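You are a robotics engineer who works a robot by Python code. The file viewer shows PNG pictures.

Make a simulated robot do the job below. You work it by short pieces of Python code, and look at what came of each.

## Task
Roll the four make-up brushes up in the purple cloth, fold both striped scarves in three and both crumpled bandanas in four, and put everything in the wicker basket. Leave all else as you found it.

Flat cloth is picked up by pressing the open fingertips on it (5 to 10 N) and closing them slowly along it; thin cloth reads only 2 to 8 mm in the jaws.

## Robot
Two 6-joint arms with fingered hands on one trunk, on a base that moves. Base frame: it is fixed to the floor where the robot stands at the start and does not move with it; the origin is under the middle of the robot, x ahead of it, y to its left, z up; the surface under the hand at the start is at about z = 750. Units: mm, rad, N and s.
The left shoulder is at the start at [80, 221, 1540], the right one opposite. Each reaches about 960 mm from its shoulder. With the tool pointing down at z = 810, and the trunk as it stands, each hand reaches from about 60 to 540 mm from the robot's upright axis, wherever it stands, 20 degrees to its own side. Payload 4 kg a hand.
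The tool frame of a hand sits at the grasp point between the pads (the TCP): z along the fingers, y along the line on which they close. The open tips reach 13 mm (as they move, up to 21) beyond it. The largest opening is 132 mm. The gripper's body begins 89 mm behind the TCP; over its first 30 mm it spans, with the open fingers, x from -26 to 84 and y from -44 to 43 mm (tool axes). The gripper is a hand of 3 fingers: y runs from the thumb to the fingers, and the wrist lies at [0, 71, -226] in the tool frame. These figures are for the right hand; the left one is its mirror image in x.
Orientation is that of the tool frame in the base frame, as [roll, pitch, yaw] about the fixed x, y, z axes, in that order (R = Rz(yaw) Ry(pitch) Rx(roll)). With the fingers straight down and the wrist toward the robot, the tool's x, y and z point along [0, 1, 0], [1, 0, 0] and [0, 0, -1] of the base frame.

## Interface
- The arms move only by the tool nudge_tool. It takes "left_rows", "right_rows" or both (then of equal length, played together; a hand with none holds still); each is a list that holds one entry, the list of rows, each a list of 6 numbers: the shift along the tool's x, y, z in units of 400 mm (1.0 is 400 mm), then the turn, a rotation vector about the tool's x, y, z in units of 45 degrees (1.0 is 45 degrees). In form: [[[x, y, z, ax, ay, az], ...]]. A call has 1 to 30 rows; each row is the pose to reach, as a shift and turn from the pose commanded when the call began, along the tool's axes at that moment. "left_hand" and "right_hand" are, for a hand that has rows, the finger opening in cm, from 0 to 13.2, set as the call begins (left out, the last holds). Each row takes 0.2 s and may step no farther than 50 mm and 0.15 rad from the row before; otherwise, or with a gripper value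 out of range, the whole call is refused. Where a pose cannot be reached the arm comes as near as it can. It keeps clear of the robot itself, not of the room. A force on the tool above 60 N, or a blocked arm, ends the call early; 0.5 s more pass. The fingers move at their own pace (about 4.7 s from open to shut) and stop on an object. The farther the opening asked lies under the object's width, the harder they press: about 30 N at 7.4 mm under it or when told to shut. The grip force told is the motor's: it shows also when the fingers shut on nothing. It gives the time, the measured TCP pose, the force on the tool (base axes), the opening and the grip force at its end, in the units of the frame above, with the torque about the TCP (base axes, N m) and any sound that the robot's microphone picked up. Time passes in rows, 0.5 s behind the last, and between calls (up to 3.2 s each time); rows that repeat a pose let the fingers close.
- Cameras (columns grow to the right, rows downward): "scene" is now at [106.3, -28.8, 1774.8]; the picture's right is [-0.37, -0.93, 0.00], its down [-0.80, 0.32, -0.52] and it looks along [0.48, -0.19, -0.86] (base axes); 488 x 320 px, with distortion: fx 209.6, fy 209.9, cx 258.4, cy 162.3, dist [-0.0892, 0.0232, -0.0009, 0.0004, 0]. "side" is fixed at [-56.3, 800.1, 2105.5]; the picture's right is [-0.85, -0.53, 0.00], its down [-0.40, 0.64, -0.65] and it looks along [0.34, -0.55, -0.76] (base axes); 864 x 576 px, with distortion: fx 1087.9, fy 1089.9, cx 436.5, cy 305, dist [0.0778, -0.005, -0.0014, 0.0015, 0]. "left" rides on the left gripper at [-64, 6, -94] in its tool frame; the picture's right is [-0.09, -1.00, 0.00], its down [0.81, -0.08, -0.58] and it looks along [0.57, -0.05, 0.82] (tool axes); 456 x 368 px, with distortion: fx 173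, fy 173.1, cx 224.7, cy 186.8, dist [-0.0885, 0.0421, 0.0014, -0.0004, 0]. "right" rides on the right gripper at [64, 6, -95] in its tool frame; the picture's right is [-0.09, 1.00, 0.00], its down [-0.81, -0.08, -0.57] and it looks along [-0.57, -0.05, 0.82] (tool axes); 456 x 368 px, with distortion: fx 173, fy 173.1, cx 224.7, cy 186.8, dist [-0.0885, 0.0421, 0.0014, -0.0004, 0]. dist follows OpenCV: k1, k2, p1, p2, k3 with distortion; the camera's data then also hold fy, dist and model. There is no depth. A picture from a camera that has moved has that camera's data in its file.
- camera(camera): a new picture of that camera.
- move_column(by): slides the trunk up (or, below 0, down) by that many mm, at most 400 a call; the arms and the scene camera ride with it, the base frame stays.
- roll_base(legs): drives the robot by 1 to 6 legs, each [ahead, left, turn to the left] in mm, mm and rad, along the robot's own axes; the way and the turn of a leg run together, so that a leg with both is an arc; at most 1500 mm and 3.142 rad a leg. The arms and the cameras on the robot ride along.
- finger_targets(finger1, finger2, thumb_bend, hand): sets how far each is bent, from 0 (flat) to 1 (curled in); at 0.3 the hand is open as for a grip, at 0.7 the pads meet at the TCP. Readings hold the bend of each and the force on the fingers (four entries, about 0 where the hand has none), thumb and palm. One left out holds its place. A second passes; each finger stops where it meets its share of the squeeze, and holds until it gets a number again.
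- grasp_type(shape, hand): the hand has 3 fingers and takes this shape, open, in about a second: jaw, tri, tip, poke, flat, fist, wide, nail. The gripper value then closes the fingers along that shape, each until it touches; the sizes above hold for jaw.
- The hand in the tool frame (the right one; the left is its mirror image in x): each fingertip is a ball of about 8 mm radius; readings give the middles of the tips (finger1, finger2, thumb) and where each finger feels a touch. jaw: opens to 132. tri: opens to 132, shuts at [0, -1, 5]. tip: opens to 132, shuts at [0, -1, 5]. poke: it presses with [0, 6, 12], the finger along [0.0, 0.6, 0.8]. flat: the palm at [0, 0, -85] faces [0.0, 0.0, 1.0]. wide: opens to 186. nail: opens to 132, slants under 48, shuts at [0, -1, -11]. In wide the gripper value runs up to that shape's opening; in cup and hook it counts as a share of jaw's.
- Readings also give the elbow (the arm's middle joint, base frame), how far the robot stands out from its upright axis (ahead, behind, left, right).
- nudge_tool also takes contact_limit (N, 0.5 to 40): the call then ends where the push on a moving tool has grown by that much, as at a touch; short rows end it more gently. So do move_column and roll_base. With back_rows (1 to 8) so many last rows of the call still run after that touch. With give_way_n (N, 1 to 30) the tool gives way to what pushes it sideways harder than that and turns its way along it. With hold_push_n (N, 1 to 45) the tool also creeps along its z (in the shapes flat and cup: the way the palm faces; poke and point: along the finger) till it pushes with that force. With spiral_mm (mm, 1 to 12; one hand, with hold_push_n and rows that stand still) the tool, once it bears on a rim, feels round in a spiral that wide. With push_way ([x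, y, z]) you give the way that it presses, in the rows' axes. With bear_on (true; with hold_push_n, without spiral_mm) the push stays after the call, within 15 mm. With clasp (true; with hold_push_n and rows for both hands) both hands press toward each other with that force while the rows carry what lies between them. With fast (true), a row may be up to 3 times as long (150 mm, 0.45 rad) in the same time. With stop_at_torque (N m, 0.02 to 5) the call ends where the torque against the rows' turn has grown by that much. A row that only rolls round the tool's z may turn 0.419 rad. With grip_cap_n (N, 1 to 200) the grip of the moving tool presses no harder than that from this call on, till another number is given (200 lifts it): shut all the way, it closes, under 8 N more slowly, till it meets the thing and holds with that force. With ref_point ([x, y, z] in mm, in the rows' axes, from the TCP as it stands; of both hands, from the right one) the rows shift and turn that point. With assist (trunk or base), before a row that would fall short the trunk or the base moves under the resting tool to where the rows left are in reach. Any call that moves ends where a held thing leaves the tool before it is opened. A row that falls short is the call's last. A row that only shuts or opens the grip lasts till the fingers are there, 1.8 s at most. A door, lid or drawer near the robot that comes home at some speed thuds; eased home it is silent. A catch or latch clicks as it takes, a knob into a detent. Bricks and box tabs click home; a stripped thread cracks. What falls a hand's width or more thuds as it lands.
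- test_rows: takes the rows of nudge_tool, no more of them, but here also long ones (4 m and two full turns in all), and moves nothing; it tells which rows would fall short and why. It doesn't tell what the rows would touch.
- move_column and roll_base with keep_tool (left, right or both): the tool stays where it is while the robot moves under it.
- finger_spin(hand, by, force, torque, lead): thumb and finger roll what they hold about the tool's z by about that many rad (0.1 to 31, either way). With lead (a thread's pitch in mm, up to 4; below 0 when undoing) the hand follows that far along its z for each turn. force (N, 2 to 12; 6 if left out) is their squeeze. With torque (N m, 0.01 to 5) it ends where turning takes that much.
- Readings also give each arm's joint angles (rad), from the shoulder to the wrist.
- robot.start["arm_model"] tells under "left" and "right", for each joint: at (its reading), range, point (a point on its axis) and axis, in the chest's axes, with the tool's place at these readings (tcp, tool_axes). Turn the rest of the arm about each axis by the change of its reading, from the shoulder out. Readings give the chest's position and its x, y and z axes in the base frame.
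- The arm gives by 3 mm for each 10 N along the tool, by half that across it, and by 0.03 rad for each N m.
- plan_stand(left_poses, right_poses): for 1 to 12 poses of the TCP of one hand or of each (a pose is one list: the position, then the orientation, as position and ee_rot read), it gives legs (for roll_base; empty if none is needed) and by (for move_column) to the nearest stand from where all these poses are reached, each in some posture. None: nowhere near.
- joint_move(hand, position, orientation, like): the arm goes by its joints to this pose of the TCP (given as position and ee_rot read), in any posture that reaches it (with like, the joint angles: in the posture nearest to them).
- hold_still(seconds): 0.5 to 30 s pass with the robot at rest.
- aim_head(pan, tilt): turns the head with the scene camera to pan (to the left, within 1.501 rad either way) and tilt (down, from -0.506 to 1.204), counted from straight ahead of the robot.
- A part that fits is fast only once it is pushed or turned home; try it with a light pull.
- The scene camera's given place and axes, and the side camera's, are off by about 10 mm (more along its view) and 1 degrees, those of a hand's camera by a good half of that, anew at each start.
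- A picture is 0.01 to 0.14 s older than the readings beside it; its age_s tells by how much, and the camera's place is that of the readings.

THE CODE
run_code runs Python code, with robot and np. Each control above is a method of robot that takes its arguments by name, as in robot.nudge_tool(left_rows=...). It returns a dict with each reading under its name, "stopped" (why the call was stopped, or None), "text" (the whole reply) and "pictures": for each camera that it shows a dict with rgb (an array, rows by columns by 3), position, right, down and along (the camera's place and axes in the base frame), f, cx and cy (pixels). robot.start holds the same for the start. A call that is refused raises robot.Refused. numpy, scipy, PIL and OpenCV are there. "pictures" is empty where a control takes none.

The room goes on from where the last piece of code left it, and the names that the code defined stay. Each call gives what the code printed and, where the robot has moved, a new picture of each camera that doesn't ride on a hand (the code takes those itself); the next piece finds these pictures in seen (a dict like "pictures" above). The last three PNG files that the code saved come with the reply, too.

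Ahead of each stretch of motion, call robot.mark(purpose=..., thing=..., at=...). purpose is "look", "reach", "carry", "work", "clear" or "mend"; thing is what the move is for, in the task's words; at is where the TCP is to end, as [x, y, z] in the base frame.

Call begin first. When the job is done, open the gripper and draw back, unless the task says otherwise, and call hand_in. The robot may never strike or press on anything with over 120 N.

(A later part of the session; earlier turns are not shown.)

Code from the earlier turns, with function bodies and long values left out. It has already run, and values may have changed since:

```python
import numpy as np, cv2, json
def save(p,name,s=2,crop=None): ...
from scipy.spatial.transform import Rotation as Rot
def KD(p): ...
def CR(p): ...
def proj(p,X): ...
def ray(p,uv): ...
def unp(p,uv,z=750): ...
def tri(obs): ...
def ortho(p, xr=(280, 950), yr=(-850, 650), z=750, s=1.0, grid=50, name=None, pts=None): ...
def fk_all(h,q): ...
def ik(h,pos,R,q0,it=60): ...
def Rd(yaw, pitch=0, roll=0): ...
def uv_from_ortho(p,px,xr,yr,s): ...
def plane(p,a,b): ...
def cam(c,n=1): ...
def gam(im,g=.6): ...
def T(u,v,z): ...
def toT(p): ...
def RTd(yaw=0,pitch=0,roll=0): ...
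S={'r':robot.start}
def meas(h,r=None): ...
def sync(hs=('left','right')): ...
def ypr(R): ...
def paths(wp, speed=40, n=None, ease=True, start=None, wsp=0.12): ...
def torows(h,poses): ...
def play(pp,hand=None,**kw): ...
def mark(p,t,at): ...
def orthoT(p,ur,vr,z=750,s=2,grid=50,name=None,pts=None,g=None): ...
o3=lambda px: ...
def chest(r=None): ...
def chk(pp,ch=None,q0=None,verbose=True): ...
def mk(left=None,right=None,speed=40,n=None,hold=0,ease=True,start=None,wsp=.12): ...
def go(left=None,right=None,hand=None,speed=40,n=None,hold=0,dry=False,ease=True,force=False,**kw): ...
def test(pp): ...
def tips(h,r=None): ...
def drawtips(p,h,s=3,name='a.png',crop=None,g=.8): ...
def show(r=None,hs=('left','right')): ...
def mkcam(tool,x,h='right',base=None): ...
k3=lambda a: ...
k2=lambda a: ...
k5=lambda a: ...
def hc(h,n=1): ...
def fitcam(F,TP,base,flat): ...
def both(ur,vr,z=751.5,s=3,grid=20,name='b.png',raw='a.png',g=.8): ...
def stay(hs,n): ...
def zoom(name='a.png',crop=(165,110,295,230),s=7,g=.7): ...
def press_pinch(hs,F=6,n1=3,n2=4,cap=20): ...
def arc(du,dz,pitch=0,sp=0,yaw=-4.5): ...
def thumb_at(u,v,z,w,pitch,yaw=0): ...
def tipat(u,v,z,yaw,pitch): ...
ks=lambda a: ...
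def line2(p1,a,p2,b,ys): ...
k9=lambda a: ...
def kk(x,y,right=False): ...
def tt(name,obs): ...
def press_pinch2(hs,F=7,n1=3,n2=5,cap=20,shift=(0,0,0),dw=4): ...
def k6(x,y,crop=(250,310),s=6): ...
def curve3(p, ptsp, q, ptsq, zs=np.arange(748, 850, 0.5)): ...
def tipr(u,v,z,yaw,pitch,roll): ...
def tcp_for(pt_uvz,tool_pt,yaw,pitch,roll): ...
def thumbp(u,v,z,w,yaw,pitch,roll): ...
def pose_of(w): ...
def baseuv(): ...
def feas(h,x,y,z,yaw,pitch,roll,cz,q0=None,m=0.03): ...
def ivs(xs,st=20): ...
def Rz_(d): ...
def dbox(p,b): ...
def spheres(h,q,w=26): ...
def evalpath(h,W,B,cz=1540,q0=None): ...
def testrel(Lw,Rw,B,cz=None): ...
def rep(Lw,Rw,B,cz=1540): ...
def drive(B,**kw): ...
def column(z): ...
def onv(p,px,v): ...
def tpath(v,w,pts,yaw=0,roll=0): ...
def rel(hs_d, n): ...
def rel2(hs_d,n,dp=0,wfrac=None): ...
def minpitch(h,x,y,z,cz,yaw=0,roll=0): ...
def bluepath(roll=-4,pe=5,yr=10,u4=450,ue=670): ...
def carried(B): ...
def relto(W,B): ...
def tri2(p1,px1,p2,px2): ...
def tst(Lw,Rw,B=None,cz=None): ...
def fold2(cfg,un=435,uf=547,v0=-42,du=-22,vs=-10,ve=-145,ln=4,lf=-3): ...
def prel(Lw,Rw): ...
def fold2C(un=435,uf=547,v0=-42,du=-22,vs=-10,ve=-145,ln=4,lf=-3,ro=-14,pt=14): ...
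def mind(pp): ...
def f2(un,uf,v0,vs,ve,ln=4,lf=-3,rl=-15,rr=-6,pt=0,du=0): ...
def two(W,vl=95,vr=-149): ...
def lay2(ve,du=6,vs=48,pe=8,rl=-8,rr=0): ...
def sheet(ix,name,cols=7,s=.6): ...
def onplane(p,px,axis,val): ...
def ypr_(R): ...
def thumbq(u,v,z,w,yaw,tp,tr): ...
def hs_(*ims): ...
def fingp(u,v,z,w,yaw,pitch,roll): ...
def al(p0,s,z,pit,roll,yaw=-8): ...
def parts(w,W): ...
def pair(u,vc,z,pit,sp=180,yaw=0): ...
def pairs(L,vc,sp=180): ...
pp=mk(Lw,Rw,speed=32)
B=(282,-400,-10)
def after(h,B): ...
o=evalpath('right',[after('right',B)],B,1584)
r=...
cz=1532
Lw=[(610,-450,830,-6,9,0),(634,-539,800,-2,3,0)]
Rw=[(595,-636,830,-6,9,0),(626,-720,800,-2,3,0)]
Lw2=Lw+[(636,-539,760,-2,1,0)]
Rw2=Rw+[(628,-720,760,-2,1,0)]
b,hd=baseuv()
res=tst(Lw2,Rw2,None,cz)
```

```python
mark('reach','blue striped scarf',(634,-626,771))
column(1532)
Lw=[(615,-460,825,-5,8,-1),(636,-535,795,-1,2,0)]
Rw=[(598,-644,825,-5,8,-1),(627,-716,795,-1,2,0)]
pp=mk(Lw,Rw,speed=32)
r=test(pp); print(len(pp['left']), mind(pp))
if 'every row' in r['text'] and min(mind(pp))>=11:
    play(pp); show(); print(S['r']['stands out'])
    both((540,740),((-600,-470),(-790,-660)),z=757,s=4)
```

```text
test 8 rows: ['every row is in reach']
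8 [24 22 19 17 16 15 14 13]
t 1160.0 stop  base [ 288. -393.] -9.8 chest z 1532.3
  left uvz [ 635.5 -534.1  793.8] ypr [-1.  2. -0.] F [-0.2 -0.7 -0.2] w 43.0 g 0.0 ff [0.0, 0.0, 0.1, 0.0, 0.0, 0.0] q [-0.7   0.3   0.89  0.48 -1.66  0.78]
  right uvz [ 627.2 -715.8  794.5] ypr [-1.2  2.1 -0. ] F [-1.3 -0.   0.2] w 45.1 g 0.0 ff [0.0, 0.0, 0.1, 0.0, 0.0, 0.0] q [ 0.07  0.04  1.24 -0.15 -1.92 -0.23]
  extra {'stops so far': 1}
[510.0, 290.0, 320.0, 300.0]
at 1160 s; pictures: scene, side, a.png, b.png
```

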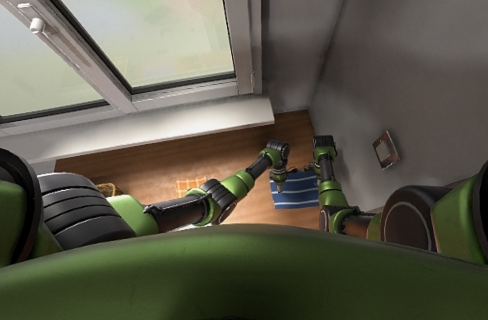

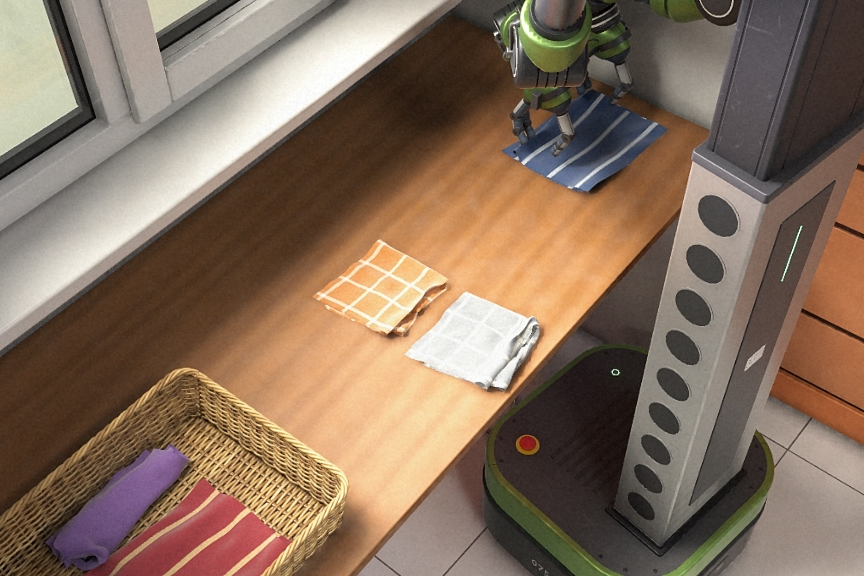

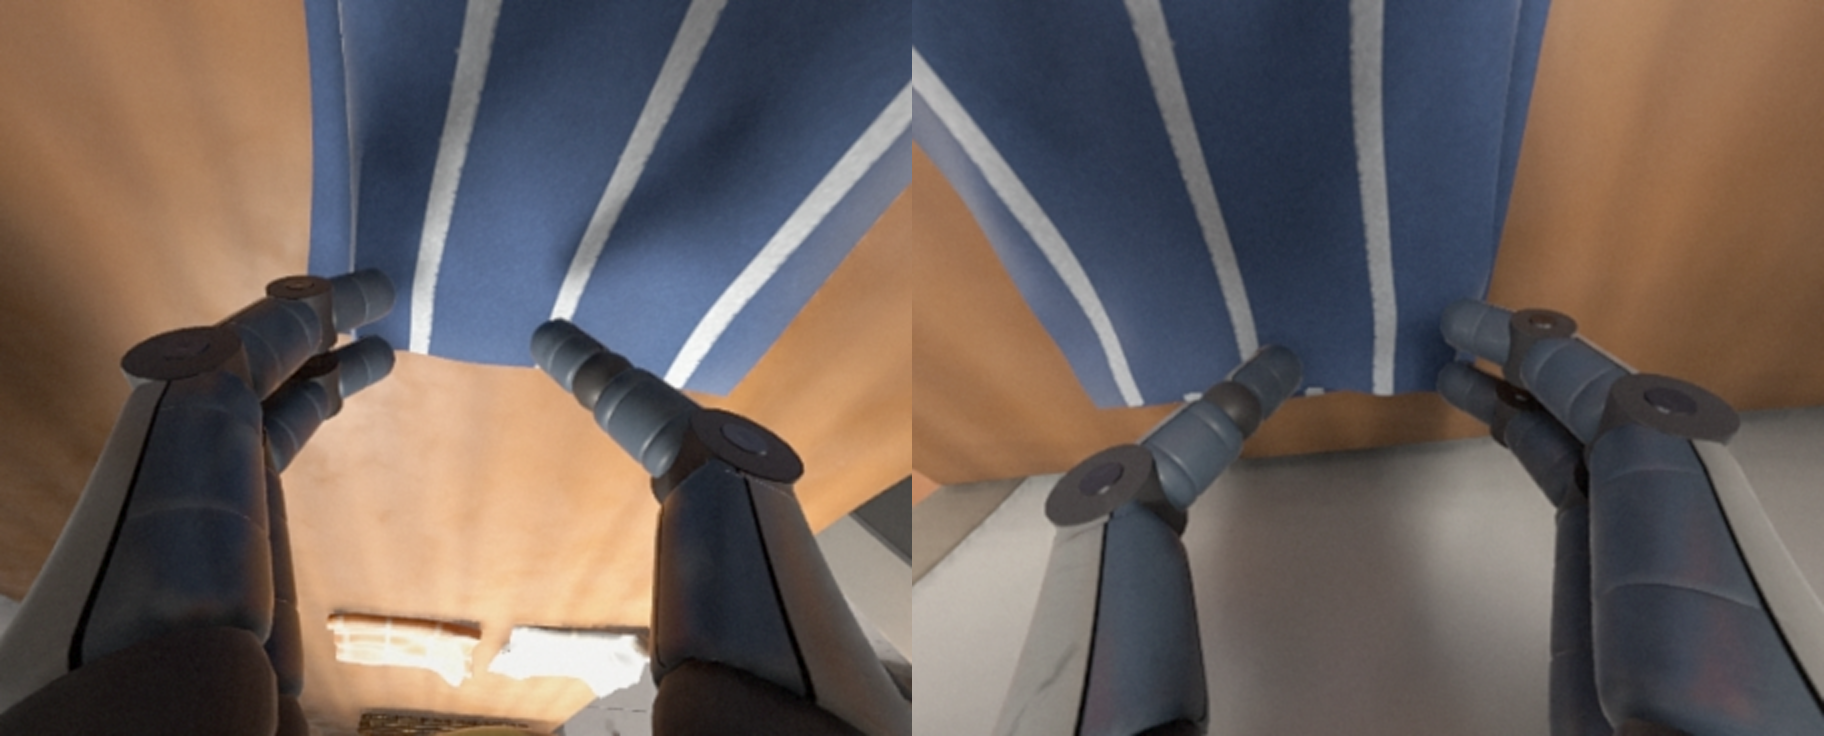

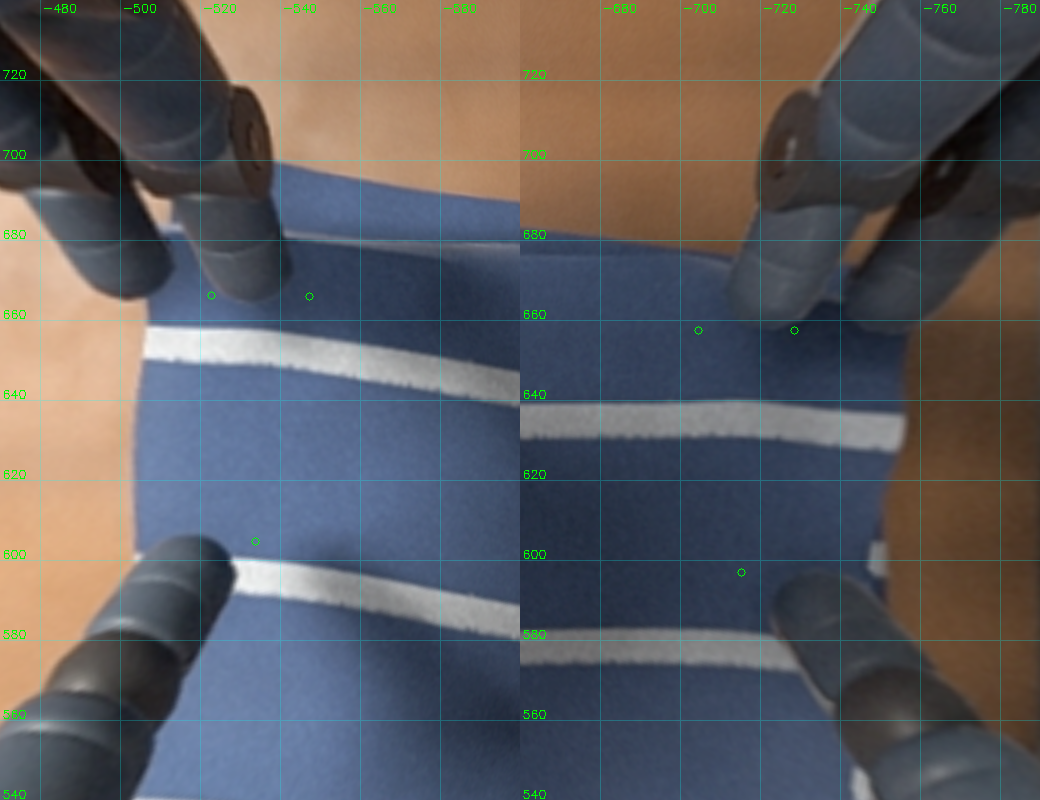

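```python
pp=mk([(636.5,-536,771,-1,1,0)],[(627.5,-717,771,-1,1,0)],n=3)
r=test(pp); print(mind(pp))
if 'every row' in r['text']:
    play(pp); show()
    press_pinch(['left','right'],F=8,n1=3,n2=9)
    both(None,None)
```

```text
test 3 rows: ['every row is in reach']
[13 13 13]
t 1161.0 stop  base [ 288. -393.] -9.8 chest z 1532.3
  left uvz [ 636.5 -535.1  770.1] ypr [-1.   0.9  0.3] F [-0.4  0.2  0.5] w 43.0 g 0.0 ff [0.1, 0.0, 0.0, 0.1, 0.0, 0.0] q [-0.69  0.38  0.68  0.49 -1.56  0.71]
  right uvz [ 627.6 -716.8  771. ] ypr [-1.2  1.2  0.1] F [-0.9  0.4  0.6] w 45.1 g 0.0 ff [0.0, 0.0, 0.0, 0.0, 0.1, 0.0] q [ 0.08  0.09  1.1  -0.15 -1.85 -0.22]
  extra {'stops so far': 1}
t 1167.0 stop  base [ 288. -393.] -9.8 chest z 1532.4
  left uvz [ 637.4 -536.   765.5] ypr [-1.   1.   0.1] F [-0.5 -1.5  9. ] w 9.7 g 20.1 ff [0.1, 0.0, 0.1, 0.0, 0.0, 0.0] q [-0.69  0.41  0.61  0.49 -1.52  0.69]
  right uvz [ 628.4 -717.   765.9] ypr [-1.2  1.   0.2] F [-0.7  1.2  7.5] w 3.1 g 20.7 ff [0.1, 0.1, 0.0, 0.1, 0.1, 0.1] q [ 0.08  0.1   1.06 -0.15 -1.83 -0.22]
  extra {'left_mean force': [-0.21, -1.08, 7.89], 'right_mean force': [-0.69, 0.95, 7.58], 'stops so far': 1}
at 1167 s; pictures: scene, side, a.png
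```

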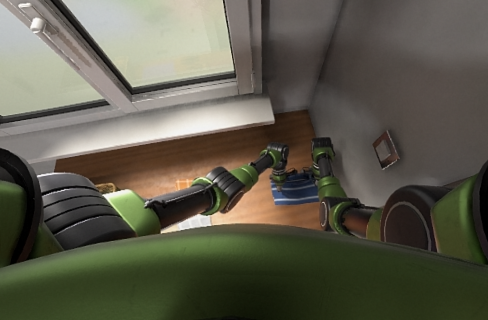

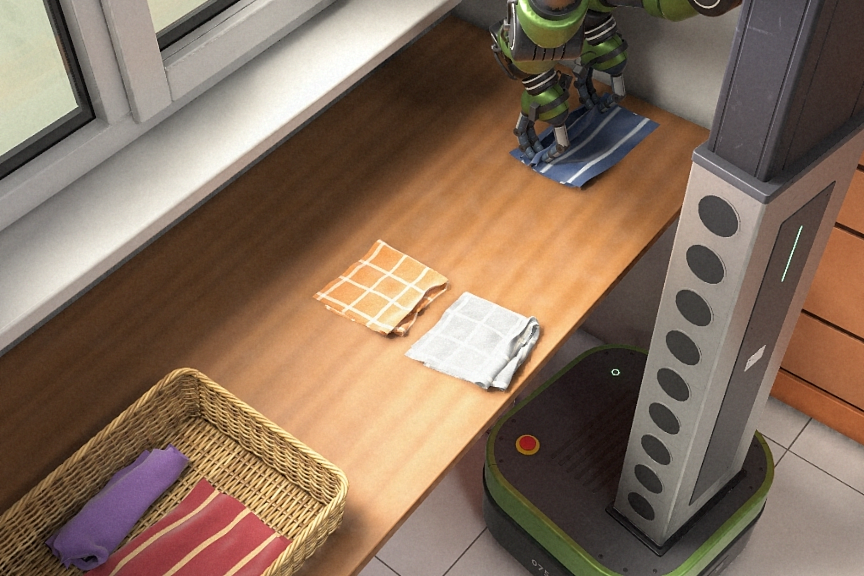

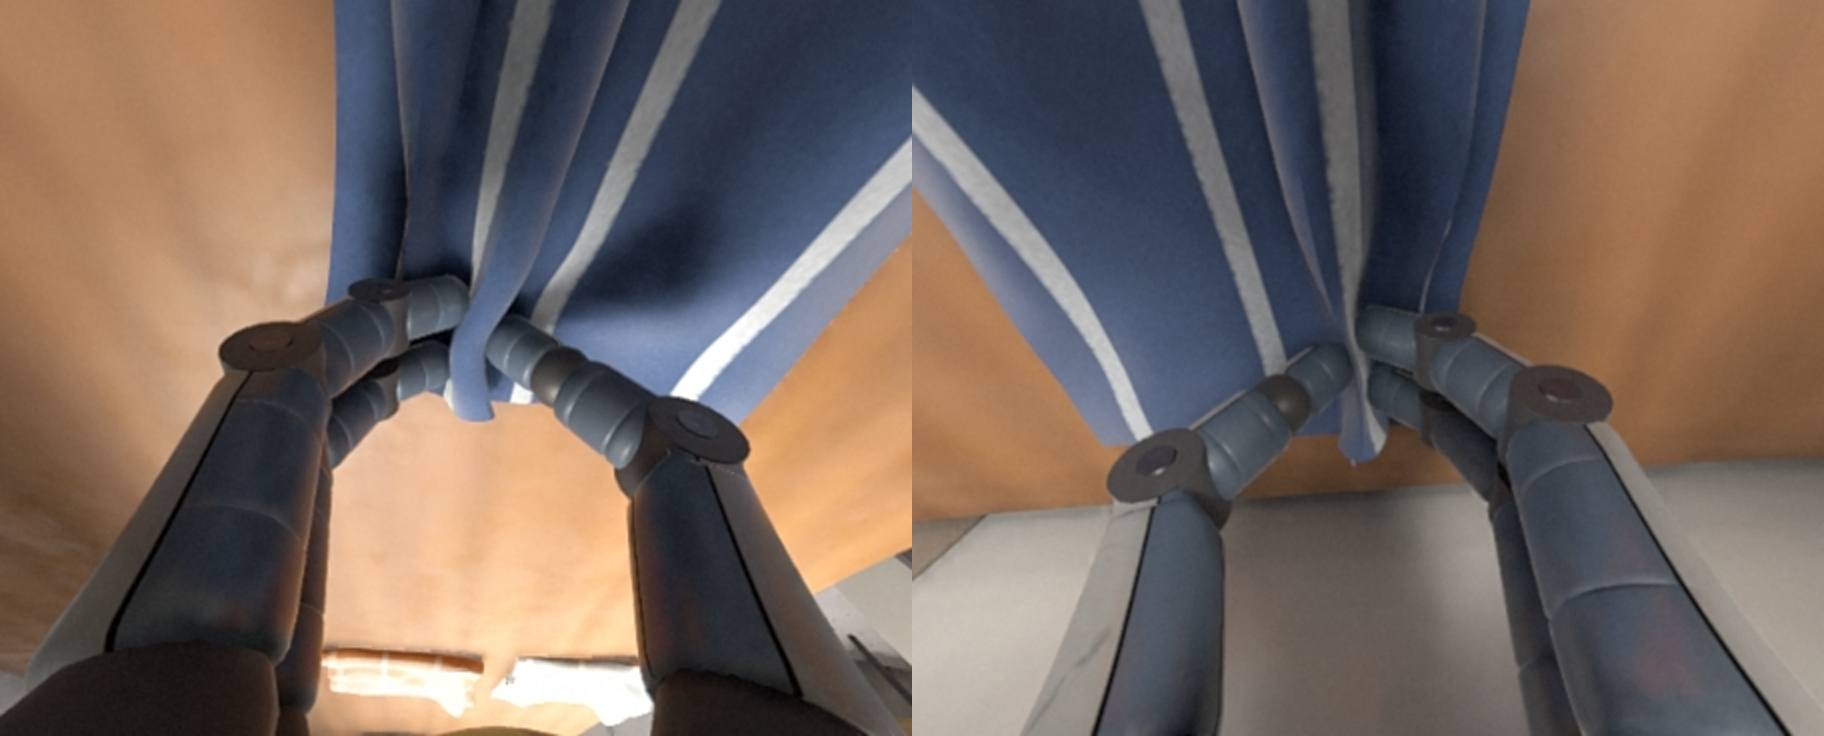

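```python
mark('carry','blue striped scarf',(571,452,795))
pp=mk([(636,-535,780,-1,2,0),(628,-532,803,-1,6,0)],[(627,-716,780,-1,2,0),(620,-713,803,-1,6,0)],n=4)
r=test(pp); print(mind(pp))
if 'every row' in r['text']:
    play(pp); show()
    both(None,None)
    p=cam('side',4); save(p,'b.png',4,(480,50,700,210))
```

```text
test 4 rows: ['every row is in reach']
[14 13 13 13]
t 1168.4 stop  base [ 288. -393.] -9.8 chest z 1532.3
  left uvz [ 627.1 -531.1  802.8] ypr [-1.   5.8 -0.3] F [-0.6 -1.8 -0.7] w 8.0 g 19.8 ff [0.0, 0.1, 0.0, 0.0, 0.0, 0.0] q [-0.73  0.21  1.05  0.45 -1.66  0.84]
  right uvz [ 619.6 -712.8  802.4] ypr [-0.9  6.   0. ] F [-0.4  1.9  0.2] w 2.9 g 19.9 ff [0.0, 0.0, 0.0, 0.0, 0.0, 0.0] q [ 0.08 -0.04  1.36 -0.14 -1.9  -0.25]
  extra {'stops so far': 1}
at 1168 s; pictures: scene, side, a.png, b.png
```

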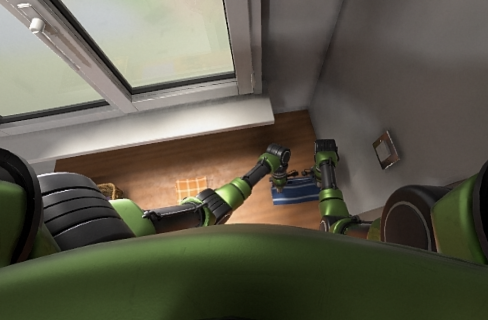

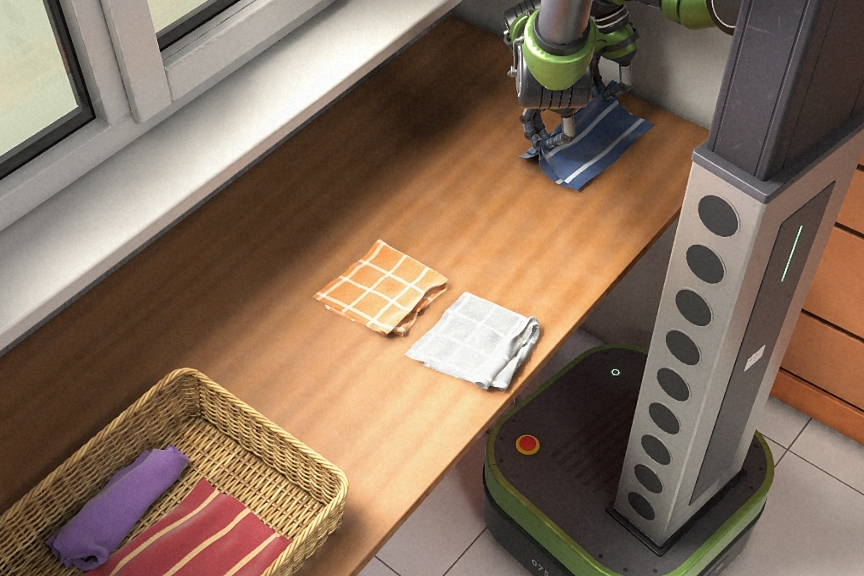

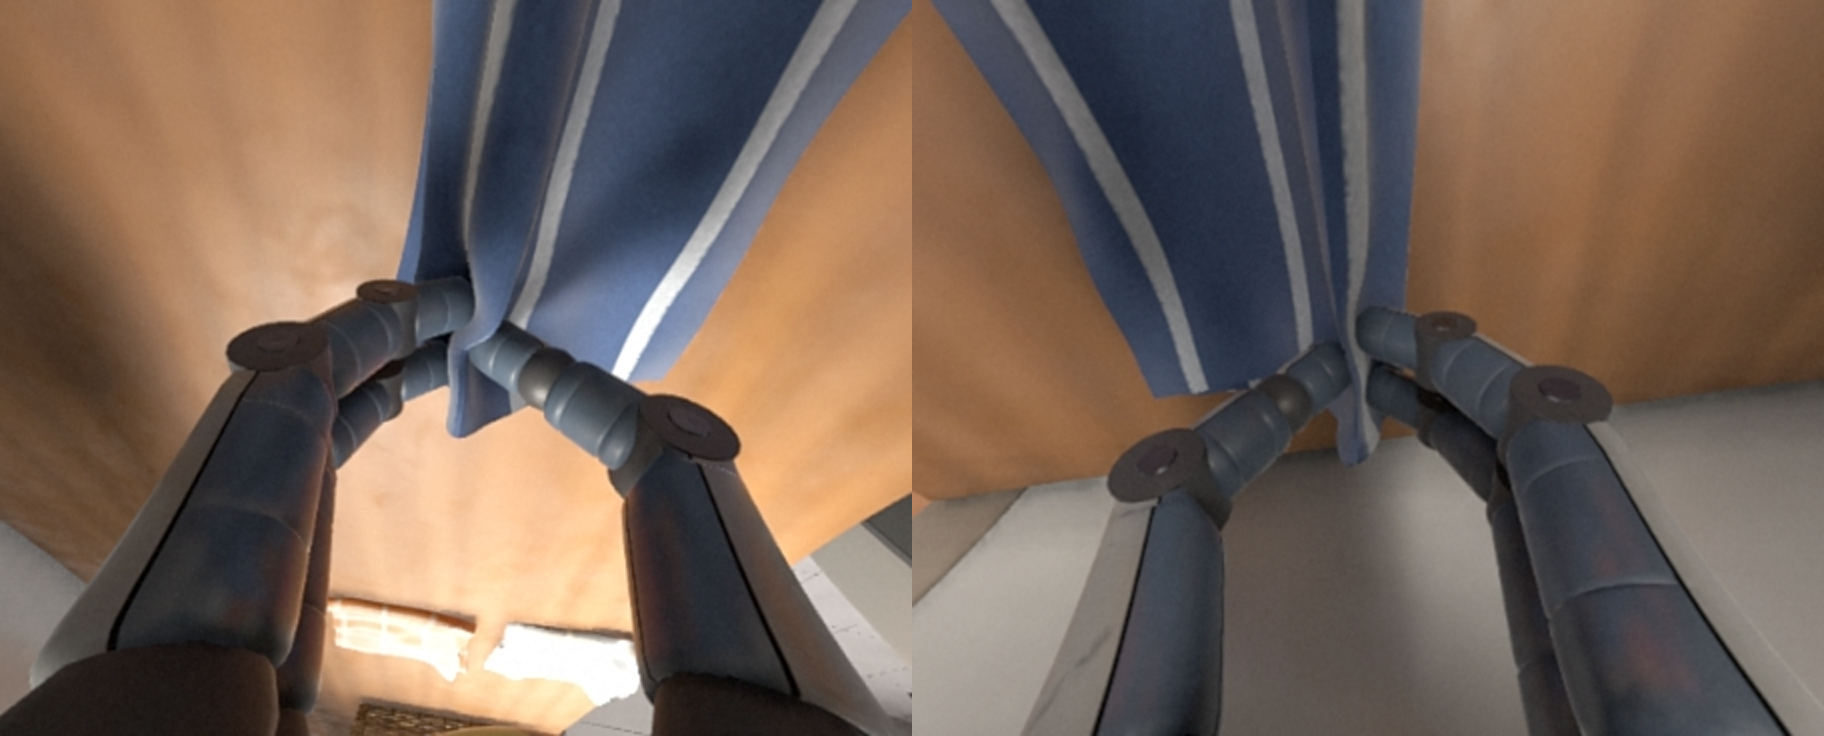

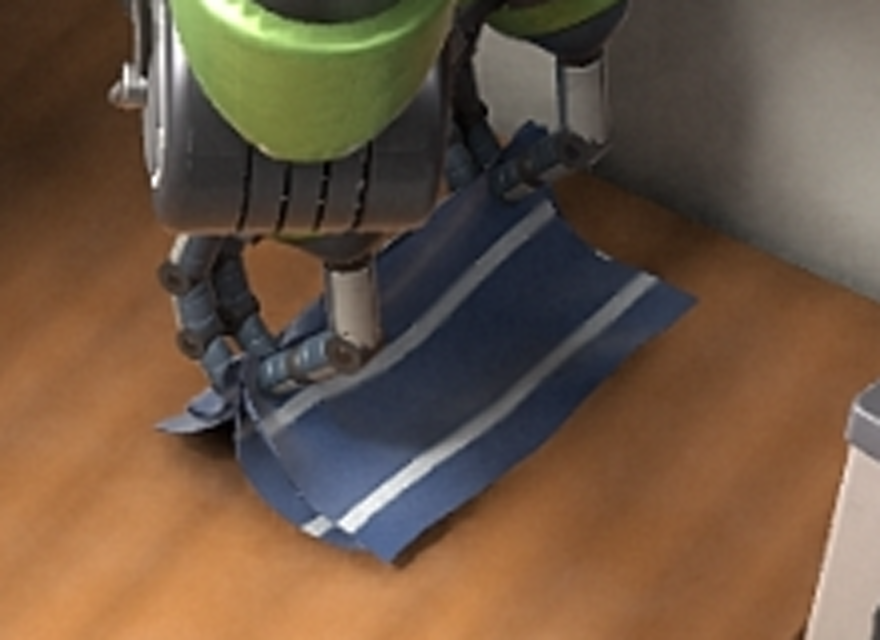

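```python
b,hd=baseuv()
def pairy(u,v,z,yaw,pit,sp=181):
    d=Rz_(yaw)@np.array([0,sp/2,0]); 
    # pitch about the pair's own lateral axis
    R=Rz_(yaw)@Rd(0,pit,0)
    return (u+d[0],v+d[1],z),(u-d[0],v-d[1],z),R
Lw=[(612,-520,830,-2,12,0),(596,-490,850,-3,17,0)]
Rw=[(604,-701,830,-2,12,0),(586,-671,850,-3,17,0)]
pp=mk(Lw,Rw,speed=20)
r=test(pp); print(mind(pp)); rep(Lw,Rw,(b[0],b[1],hd),1532); print([np.round(x[3]) for x in evalpath('right',Rw,(b[0],b[1],hd),1532)])
```

```text
test 6 rows: ['every row is in reach']
[13 13 13 13 13 13]
  left ok 11 mg [0.31, 0.28] clear []
  right ok 11 mg [0.11, 0.15] clear [(34, 'wr')]
[array([  56., -219., -376.]), array([   8., -219., -370.])]
at 1168 s; pictures: scene, side
```

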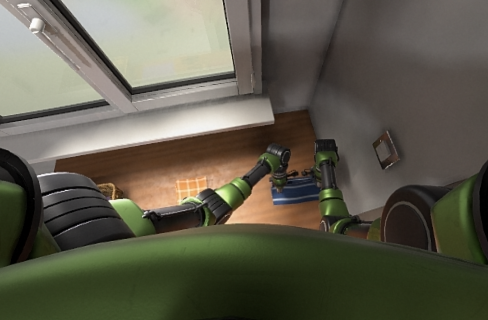

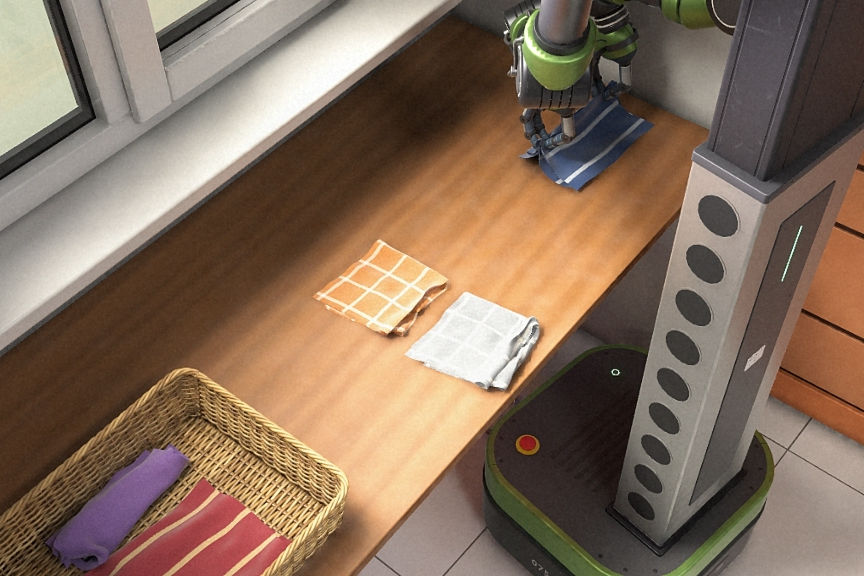

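```python
column(1584)
Lw=[(612,-524,882,-2,12,0),(596,-490,905,-3,17,0)]
Rw=[(604,-705,882,-2,12,0),(586,-671,905,-3,17,0)]
pp=mk(Lw,Rw,speed=20)
r=test(pp); print(mind(pp))
if 'every row' in r['text']:
    play(pp); show(); print(S['r']['stands out'])
    both(None,None)
    p=cam('side',4); save(p,'b.png',4,(450,40,700,230))
```

```text
test 6 rows: ['every row is in reach']
[14 14 13 13 13 13]
t 1171.9 stop  base [ 288. -393.] -9.8 chest z 1583.5
  left uvz [ 595.4 -489.7  905.9] ypr [-2.9 17.1  0.2] F [-0.4 -1.8  0.3] w 8.0 g 20.5 ff [0.0, 0.0, 0.0, 0.0, 0.0, 0.0] q [-0.84 -0.05  1.54  0.32 -1.74  0.98]
  right uvz [ 585.3 -670.6  905.1] ypr [-2.8 16.6 -0.1] F [0.3 0.5 0.6] w 2.7 g 19.7 ff [0.0, 0.0, 0.0, 0.1, 0.0, 0.0] q [ 0.01 -0.3   1.77 -0.04 -1.87 -0.14]
  extra {'stops so far': 1}
[390.0, 290.0, 320.0, 290.0]
at 1172 s; pictures: scene, side, a.png, b.png
```

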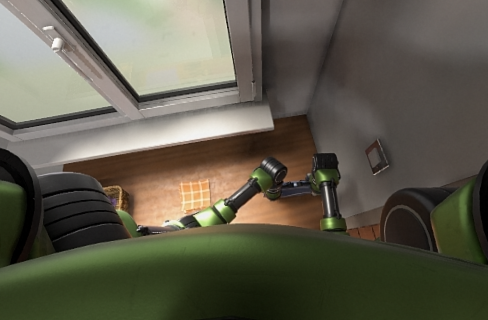

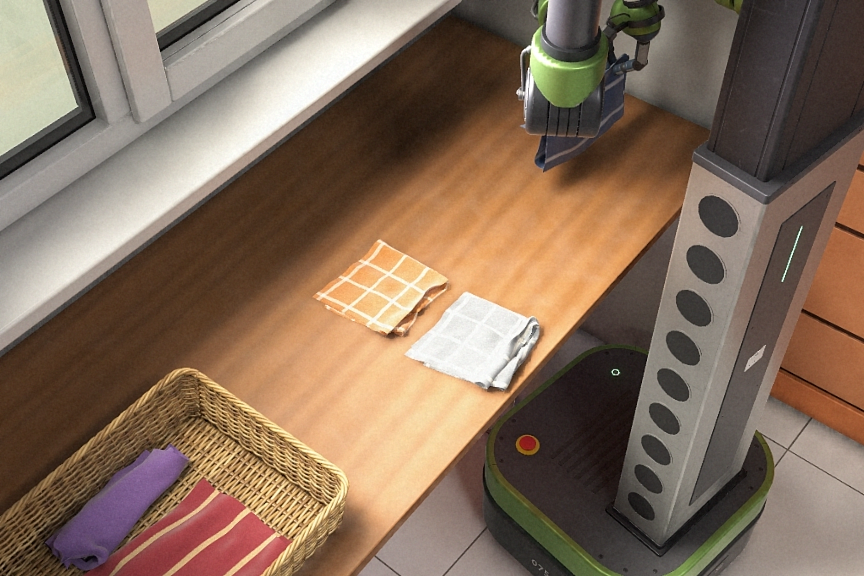

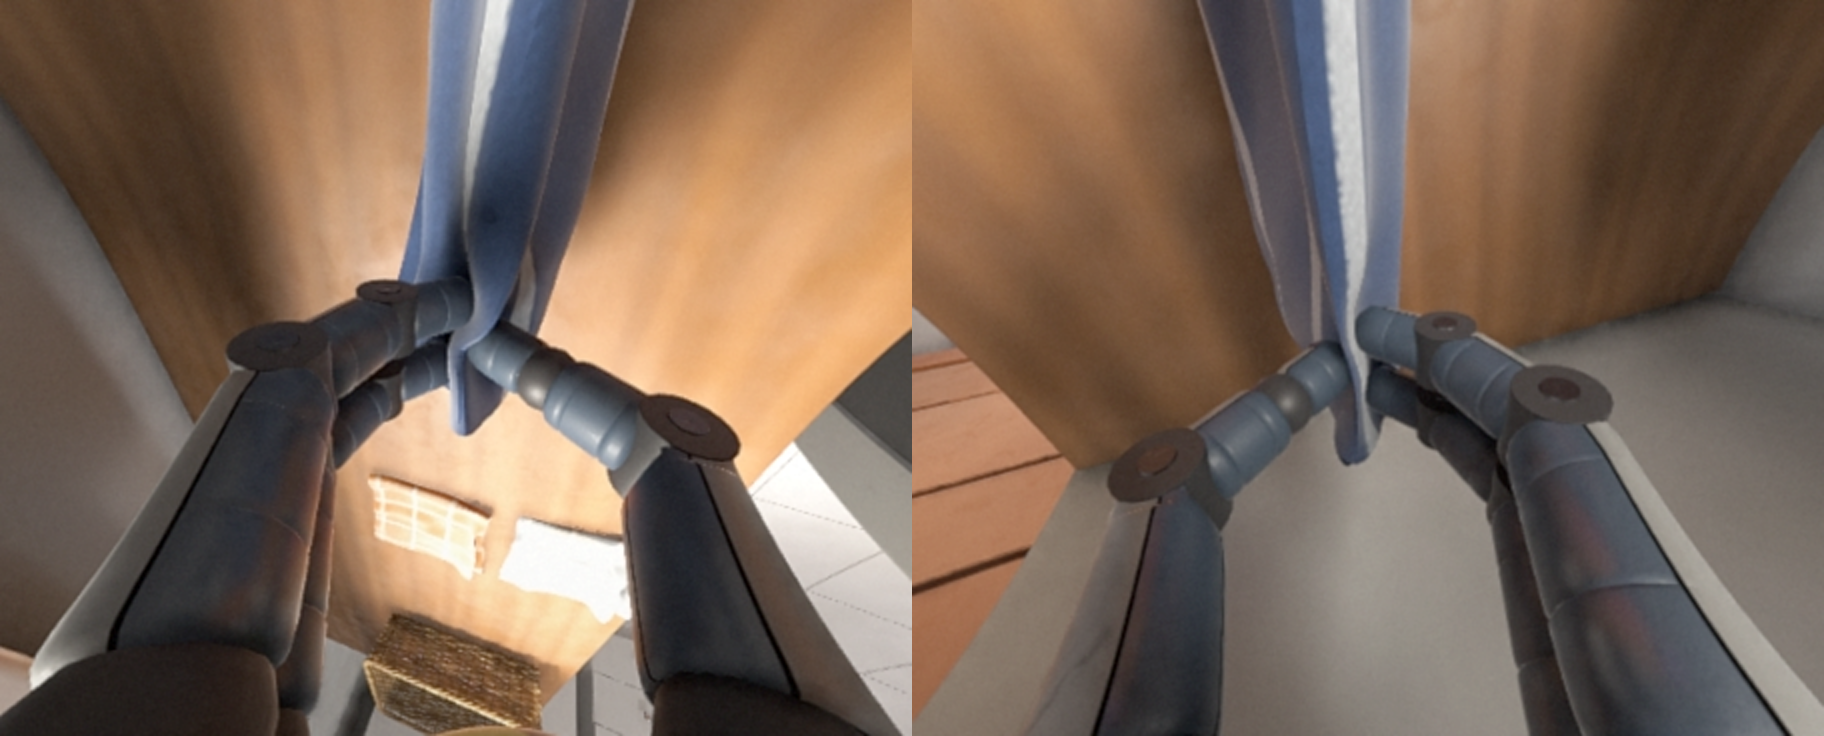

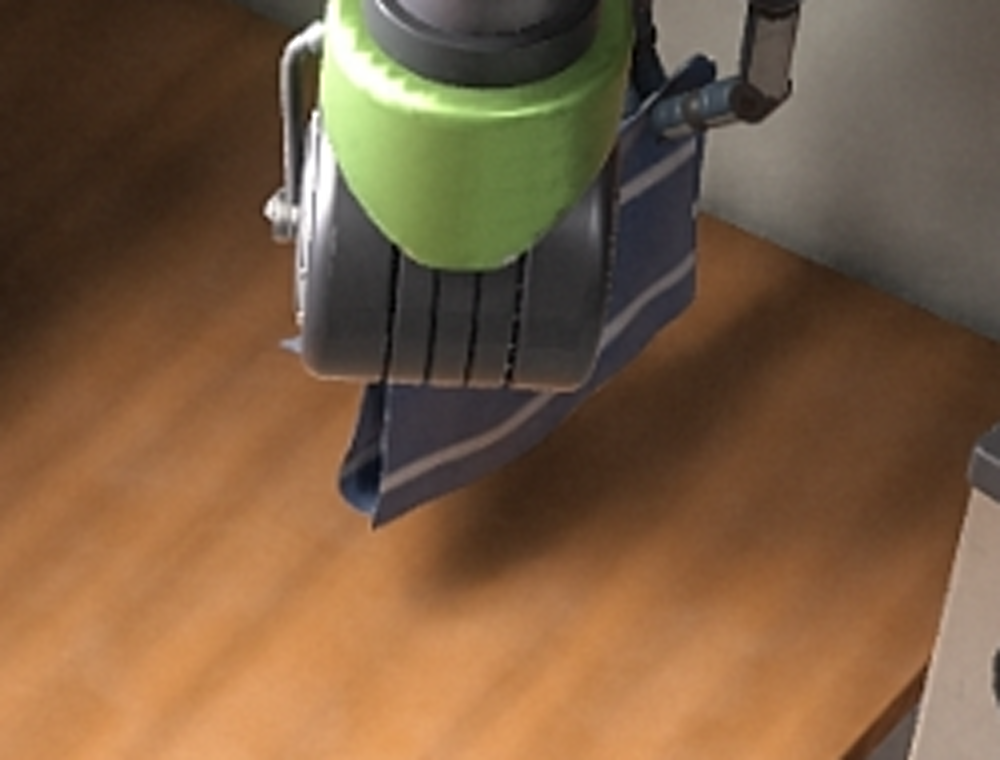

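```python
b,hd=baseuv()
def relpair(a,l,z,pit,dy=0,sp=181,B=None):
    b_,h_=(baseuv() if B is None else (B[:2],B[2])); Rb=Rz_(h_); out=[]
    R=Rz_(h_+dy)@Rd(0,pit,0)
    for s in (1,-1):
        p=np.array([b_[0],b_[1],0])+Rb@np.array([a,l,z])+Rz_(h_+dy)@np.array([0,s*sp/2,0])
        # to (yaw,pitch,roll) of Rd
        zz=R[:,2]; 
        from scipy.optimize import least_squares
        f=lambda x: Rot.from_matrix(Rd(*x).T@R).as_rotvec()
        x=least_squares(f,[h_+dy,pit,0]).x
        out.append((p[0],p[1],p[2],x[0],x[1],x[2]))
    return out
for l,z in [(-90,995),(-40,995),(20,995)]:
    W=[relpair(300,(l-133)/2,950,26,3),relpair(265,l,z,33,0)]
    Lw=[w[0] for w in W];Rw=[w[1] for w in W]
    print(l,z,tst(Lw,Rw)); 
    o=evalpath('right',Rw,(b[0],b[1],hd),1584); print([(x[0],round(x[1],2),x[2],np.round(x[3]), np.round(Rz_(hd)@x[3]+np.array([b[0],b[1],1584]))) for x in o])
print(toT(np.array(S['r']['right_elbow'])))
```

```text
-90 995 ['every row is in reach']
[(np.True_, np.float64(0.24), (np.float64(60.6809442687084), 'sh', 'frame'), array([ -69., -233., -348.]), array([ 179., -611., 1236.])), (np.True_, np.float64(0.34), (np.float64(60.669986859633866), 'sh', 'frame'), array([-123., -284., -314.]), array([ 118., -652., 1270.]))]
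-40 995 ['every row is in reach']
[(np.True_, np.float64(0.23), (np.float64(60.6748979673433), 'sh', 'frame'), array([ -63., -250., -349.]), array([ 183., -629., 1235.])), (np.True_, np.float64(0.33), (np.float64(60.652412281870966), 'sh', 'frame'), array([ -77., -330., -327.]), array([ 156., -705., 1257.]))]
20 995 ['every row is in reach']
[(np.True_, np.float64(0.23), (np.float64(60.66747072169147), 'sh', 'frame'), array([ -50., -267., -352.]), array([ 193., -648., 1232.])), (np.True_, np.float64(0.29), (np.float64(55.20073192060349), 'el', 'frame'), array([ -19., -334., -346.]), array([ 212., -719., 1238.]))]
[ 256.29126244 -612.1166464  1214.        ]
at 1172 s; pictures: scene, side
```

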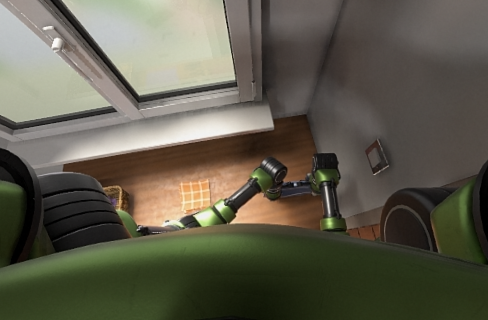

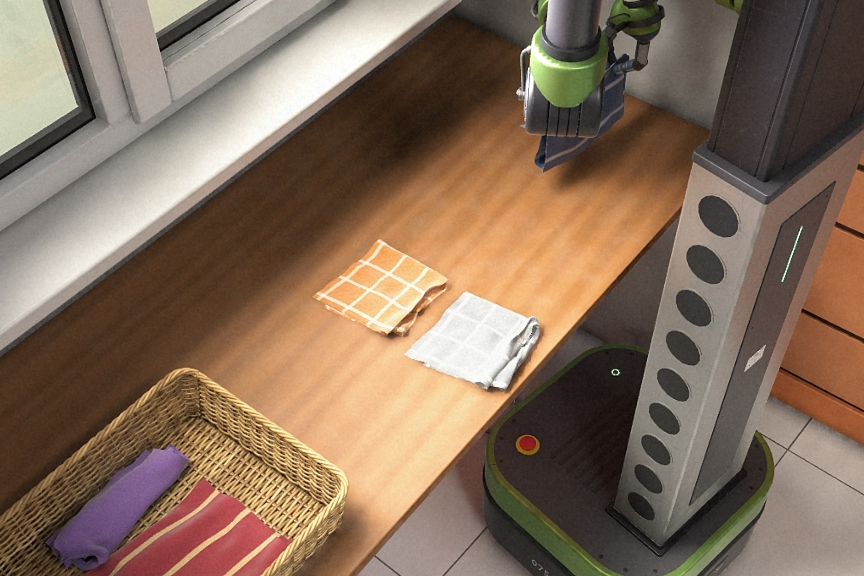

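```python
W=[relpair(300,-98,950,26,3),relpair(262,-55,997,33,0)]
Lw=[w[0] for w in W];Rw=[w[1] for w in W]
pp=mk(Lw,Rw,speed=24)
r=test(pp); print(mind(pp))
if 'every row' in r['text']:
    play(pp); show(); print(S['r']['stands out'],toT(np.array(S['r']['right_elbow'])))
    if abs(S['r']['left_grip_width']-8)<2.5 and S['r']['right_grip_width']>2:
        r=drive((276,440,0.3)); show(); print(r['stands out'])
    both(None,None)
```

```text
test 8 rows: ['every row is in reach']
[13 13 13 13 13 13 13 13]
t 1175.1 stop  base [ 288. -393.] -9.8 chest z 1583.5
  left uvz [ 550.6 -403.5  997.8] ypr [-11.8  32.4  -6.3] F [-1.2 -1.3  1.7] w 8.0 g 19.7 ff [0.0, 0.1, 0.0, 0.0, 0.0, 0.1] q [-1.01 -0.44  2.12  0.1  -1.74  1.03]
  right uvz [ 519.8 -581.4  996.6] ypr [-11.6  32.1  -6.3] F [1.  0.4 1.6] w 2.9 g 20.1 ff [0.0, 0.0, 0.1, 0.0, 0.1, 0.1] q [-0.58 -0.66  2.23  0.07 -1.67  0.58]
  extra {'stops so far': 1}
[290.0, 290.0, 400.0, 410.0] [ 144.86465097 -706.31383457 1265.        ]
t 1179.6 stop  base [275. 442.] 0.3 chest z 1583.5
  left uvz [538.6 483.7 997.4] ypr [ 0.3 33.   0.1] F [-1.9 -1.4  1.6] w 8.0 g 19.8 ff [0.0, 0.0, 0.1, 0.1, 0.0, 0.0] q [-1.01 -0.44  2.12  0.1  -1.74  1.03]
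  right uvz [539.7 303.5 996.9] ypr [ 0.5 32.7  0. ] F [0.2 0.9 1.3] w 2.9 g 19.9 ff [0.0, 0.0, 0.0, 0.0, 0.0, 0.0] q [-0.58 -0.66  2.23  0.07 -1.67  0.59]
  extra {'stops so far': 1}
[290.0, 290.0, 410.0, 400.0]
at 1180 s; pictures: scene, side, a.png
```

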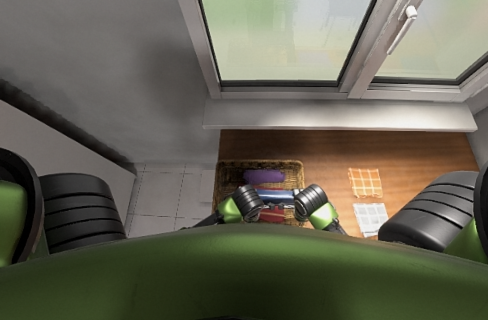

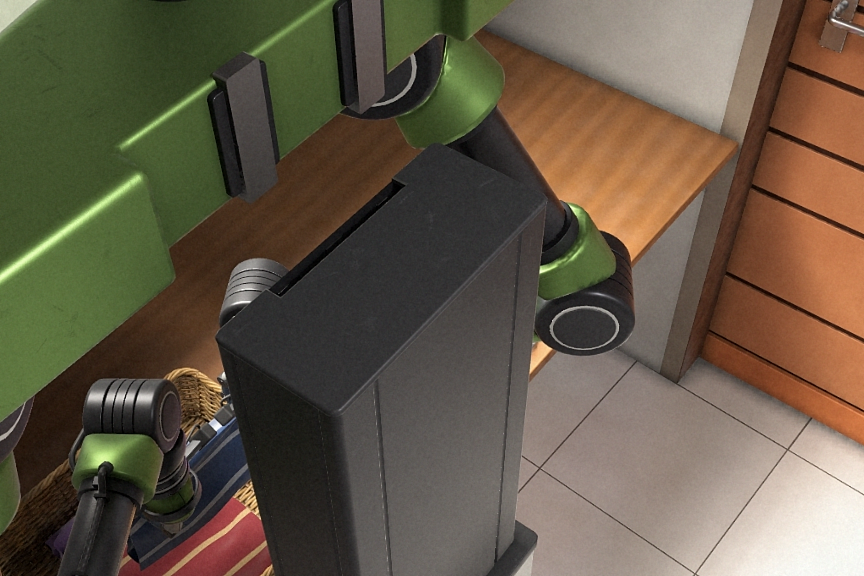

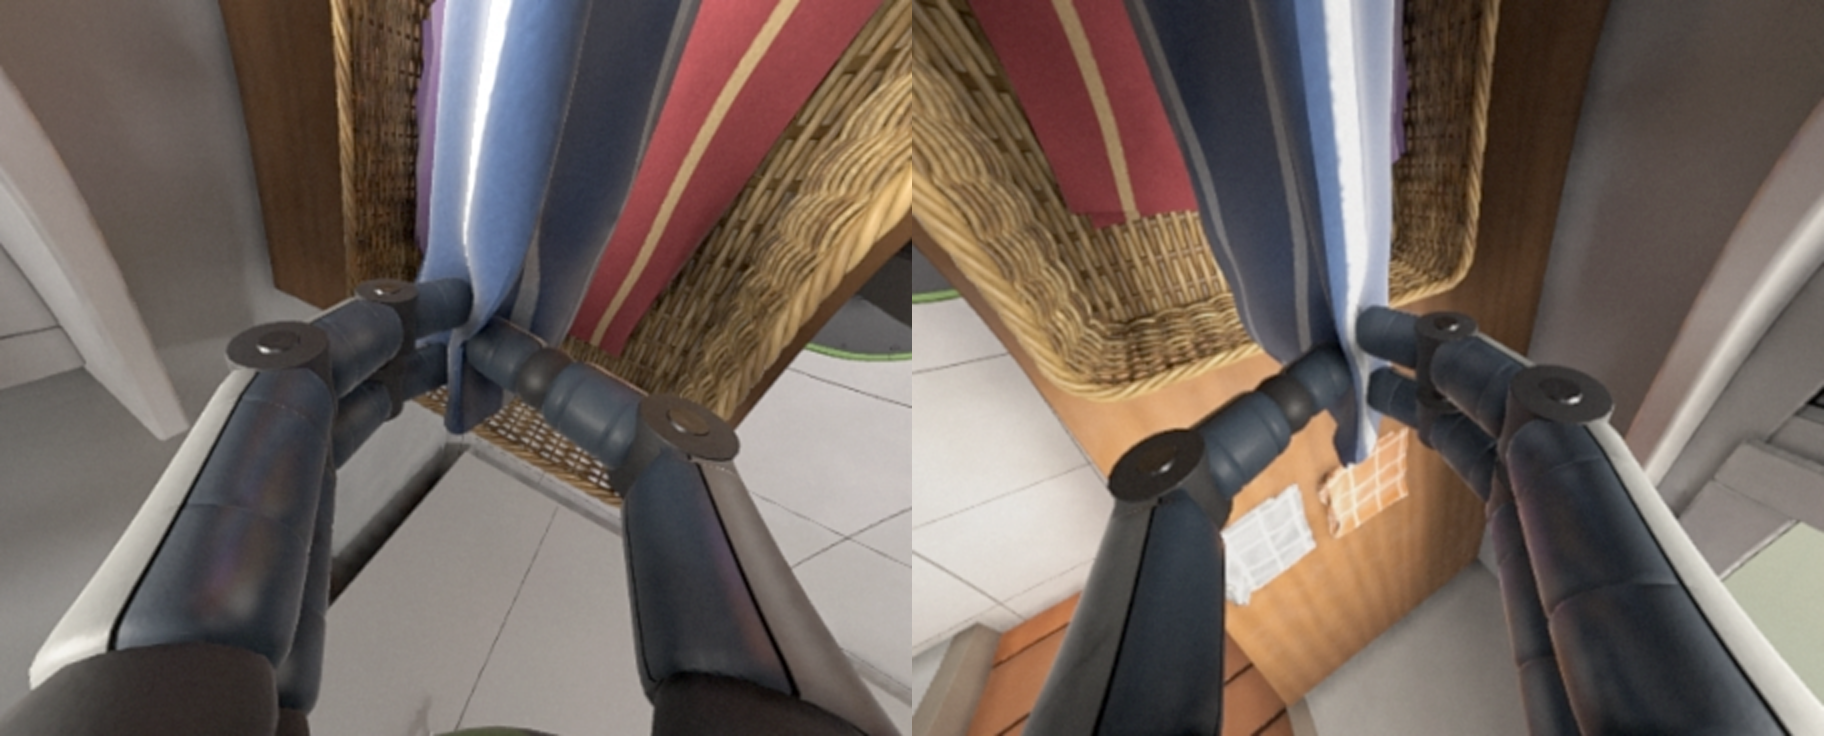

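```python
p=cam('side',4); save(p,'b.png',4,(60,380,300,576))
L=[(512,962,29),(484,905,23),(494,884,23),(518,858,23),(560,812,24)]
Lw,Rw=pairs(L,455,sp=181)
Lw[0]=(512,530,962,0,29,0);Rw[0]=(512,349,962,0,29,0)
pp=mk(Lw,Rw,speed=17)
r=test(pp); print(mind(pp), tst(Lw,Rw))
if 'every row' in r['text']:
    play(pp); show()
    both(None,None)
    p=cam('side',4); save(p,'c.png',4,(60,400,300,576))
```

```text
test 17 rows: ['every row is in reach']
[12 12 13 13 13 13 13 13 13 13 13 13 13 13 13 13 13] ['every row is in reach']
t 1184.2 stop  base [276. 442.] 0.3 chest z 1583.5
  left uvz [560.4 543.1 812.2] ypr [ 0.2 23.9  0.1] F [-1.7 -1.5  1.2] w 8.0 g 19.7 ff [0.0, 0.1, 0.0, 0.0, 0.0, 0.0] q [-0.61 -0.33  1.5   0.16 -1.4   0.56]
  right uvz [560.3 362.2 811.7] ypr [-0.  24.1  0.1] F [-0.4  1.1  1.6] w 2.9 g 20.1 ff [0.1, 0.0, 0.0, 0.0, 0.0, 0.1] q [-0.68 -0.31  1.48  0.18 -1.39  0.63]
  extra {'stops so far': 1}
at 1184 s; pictures: scene, side, b.png, a.png, c.png
```

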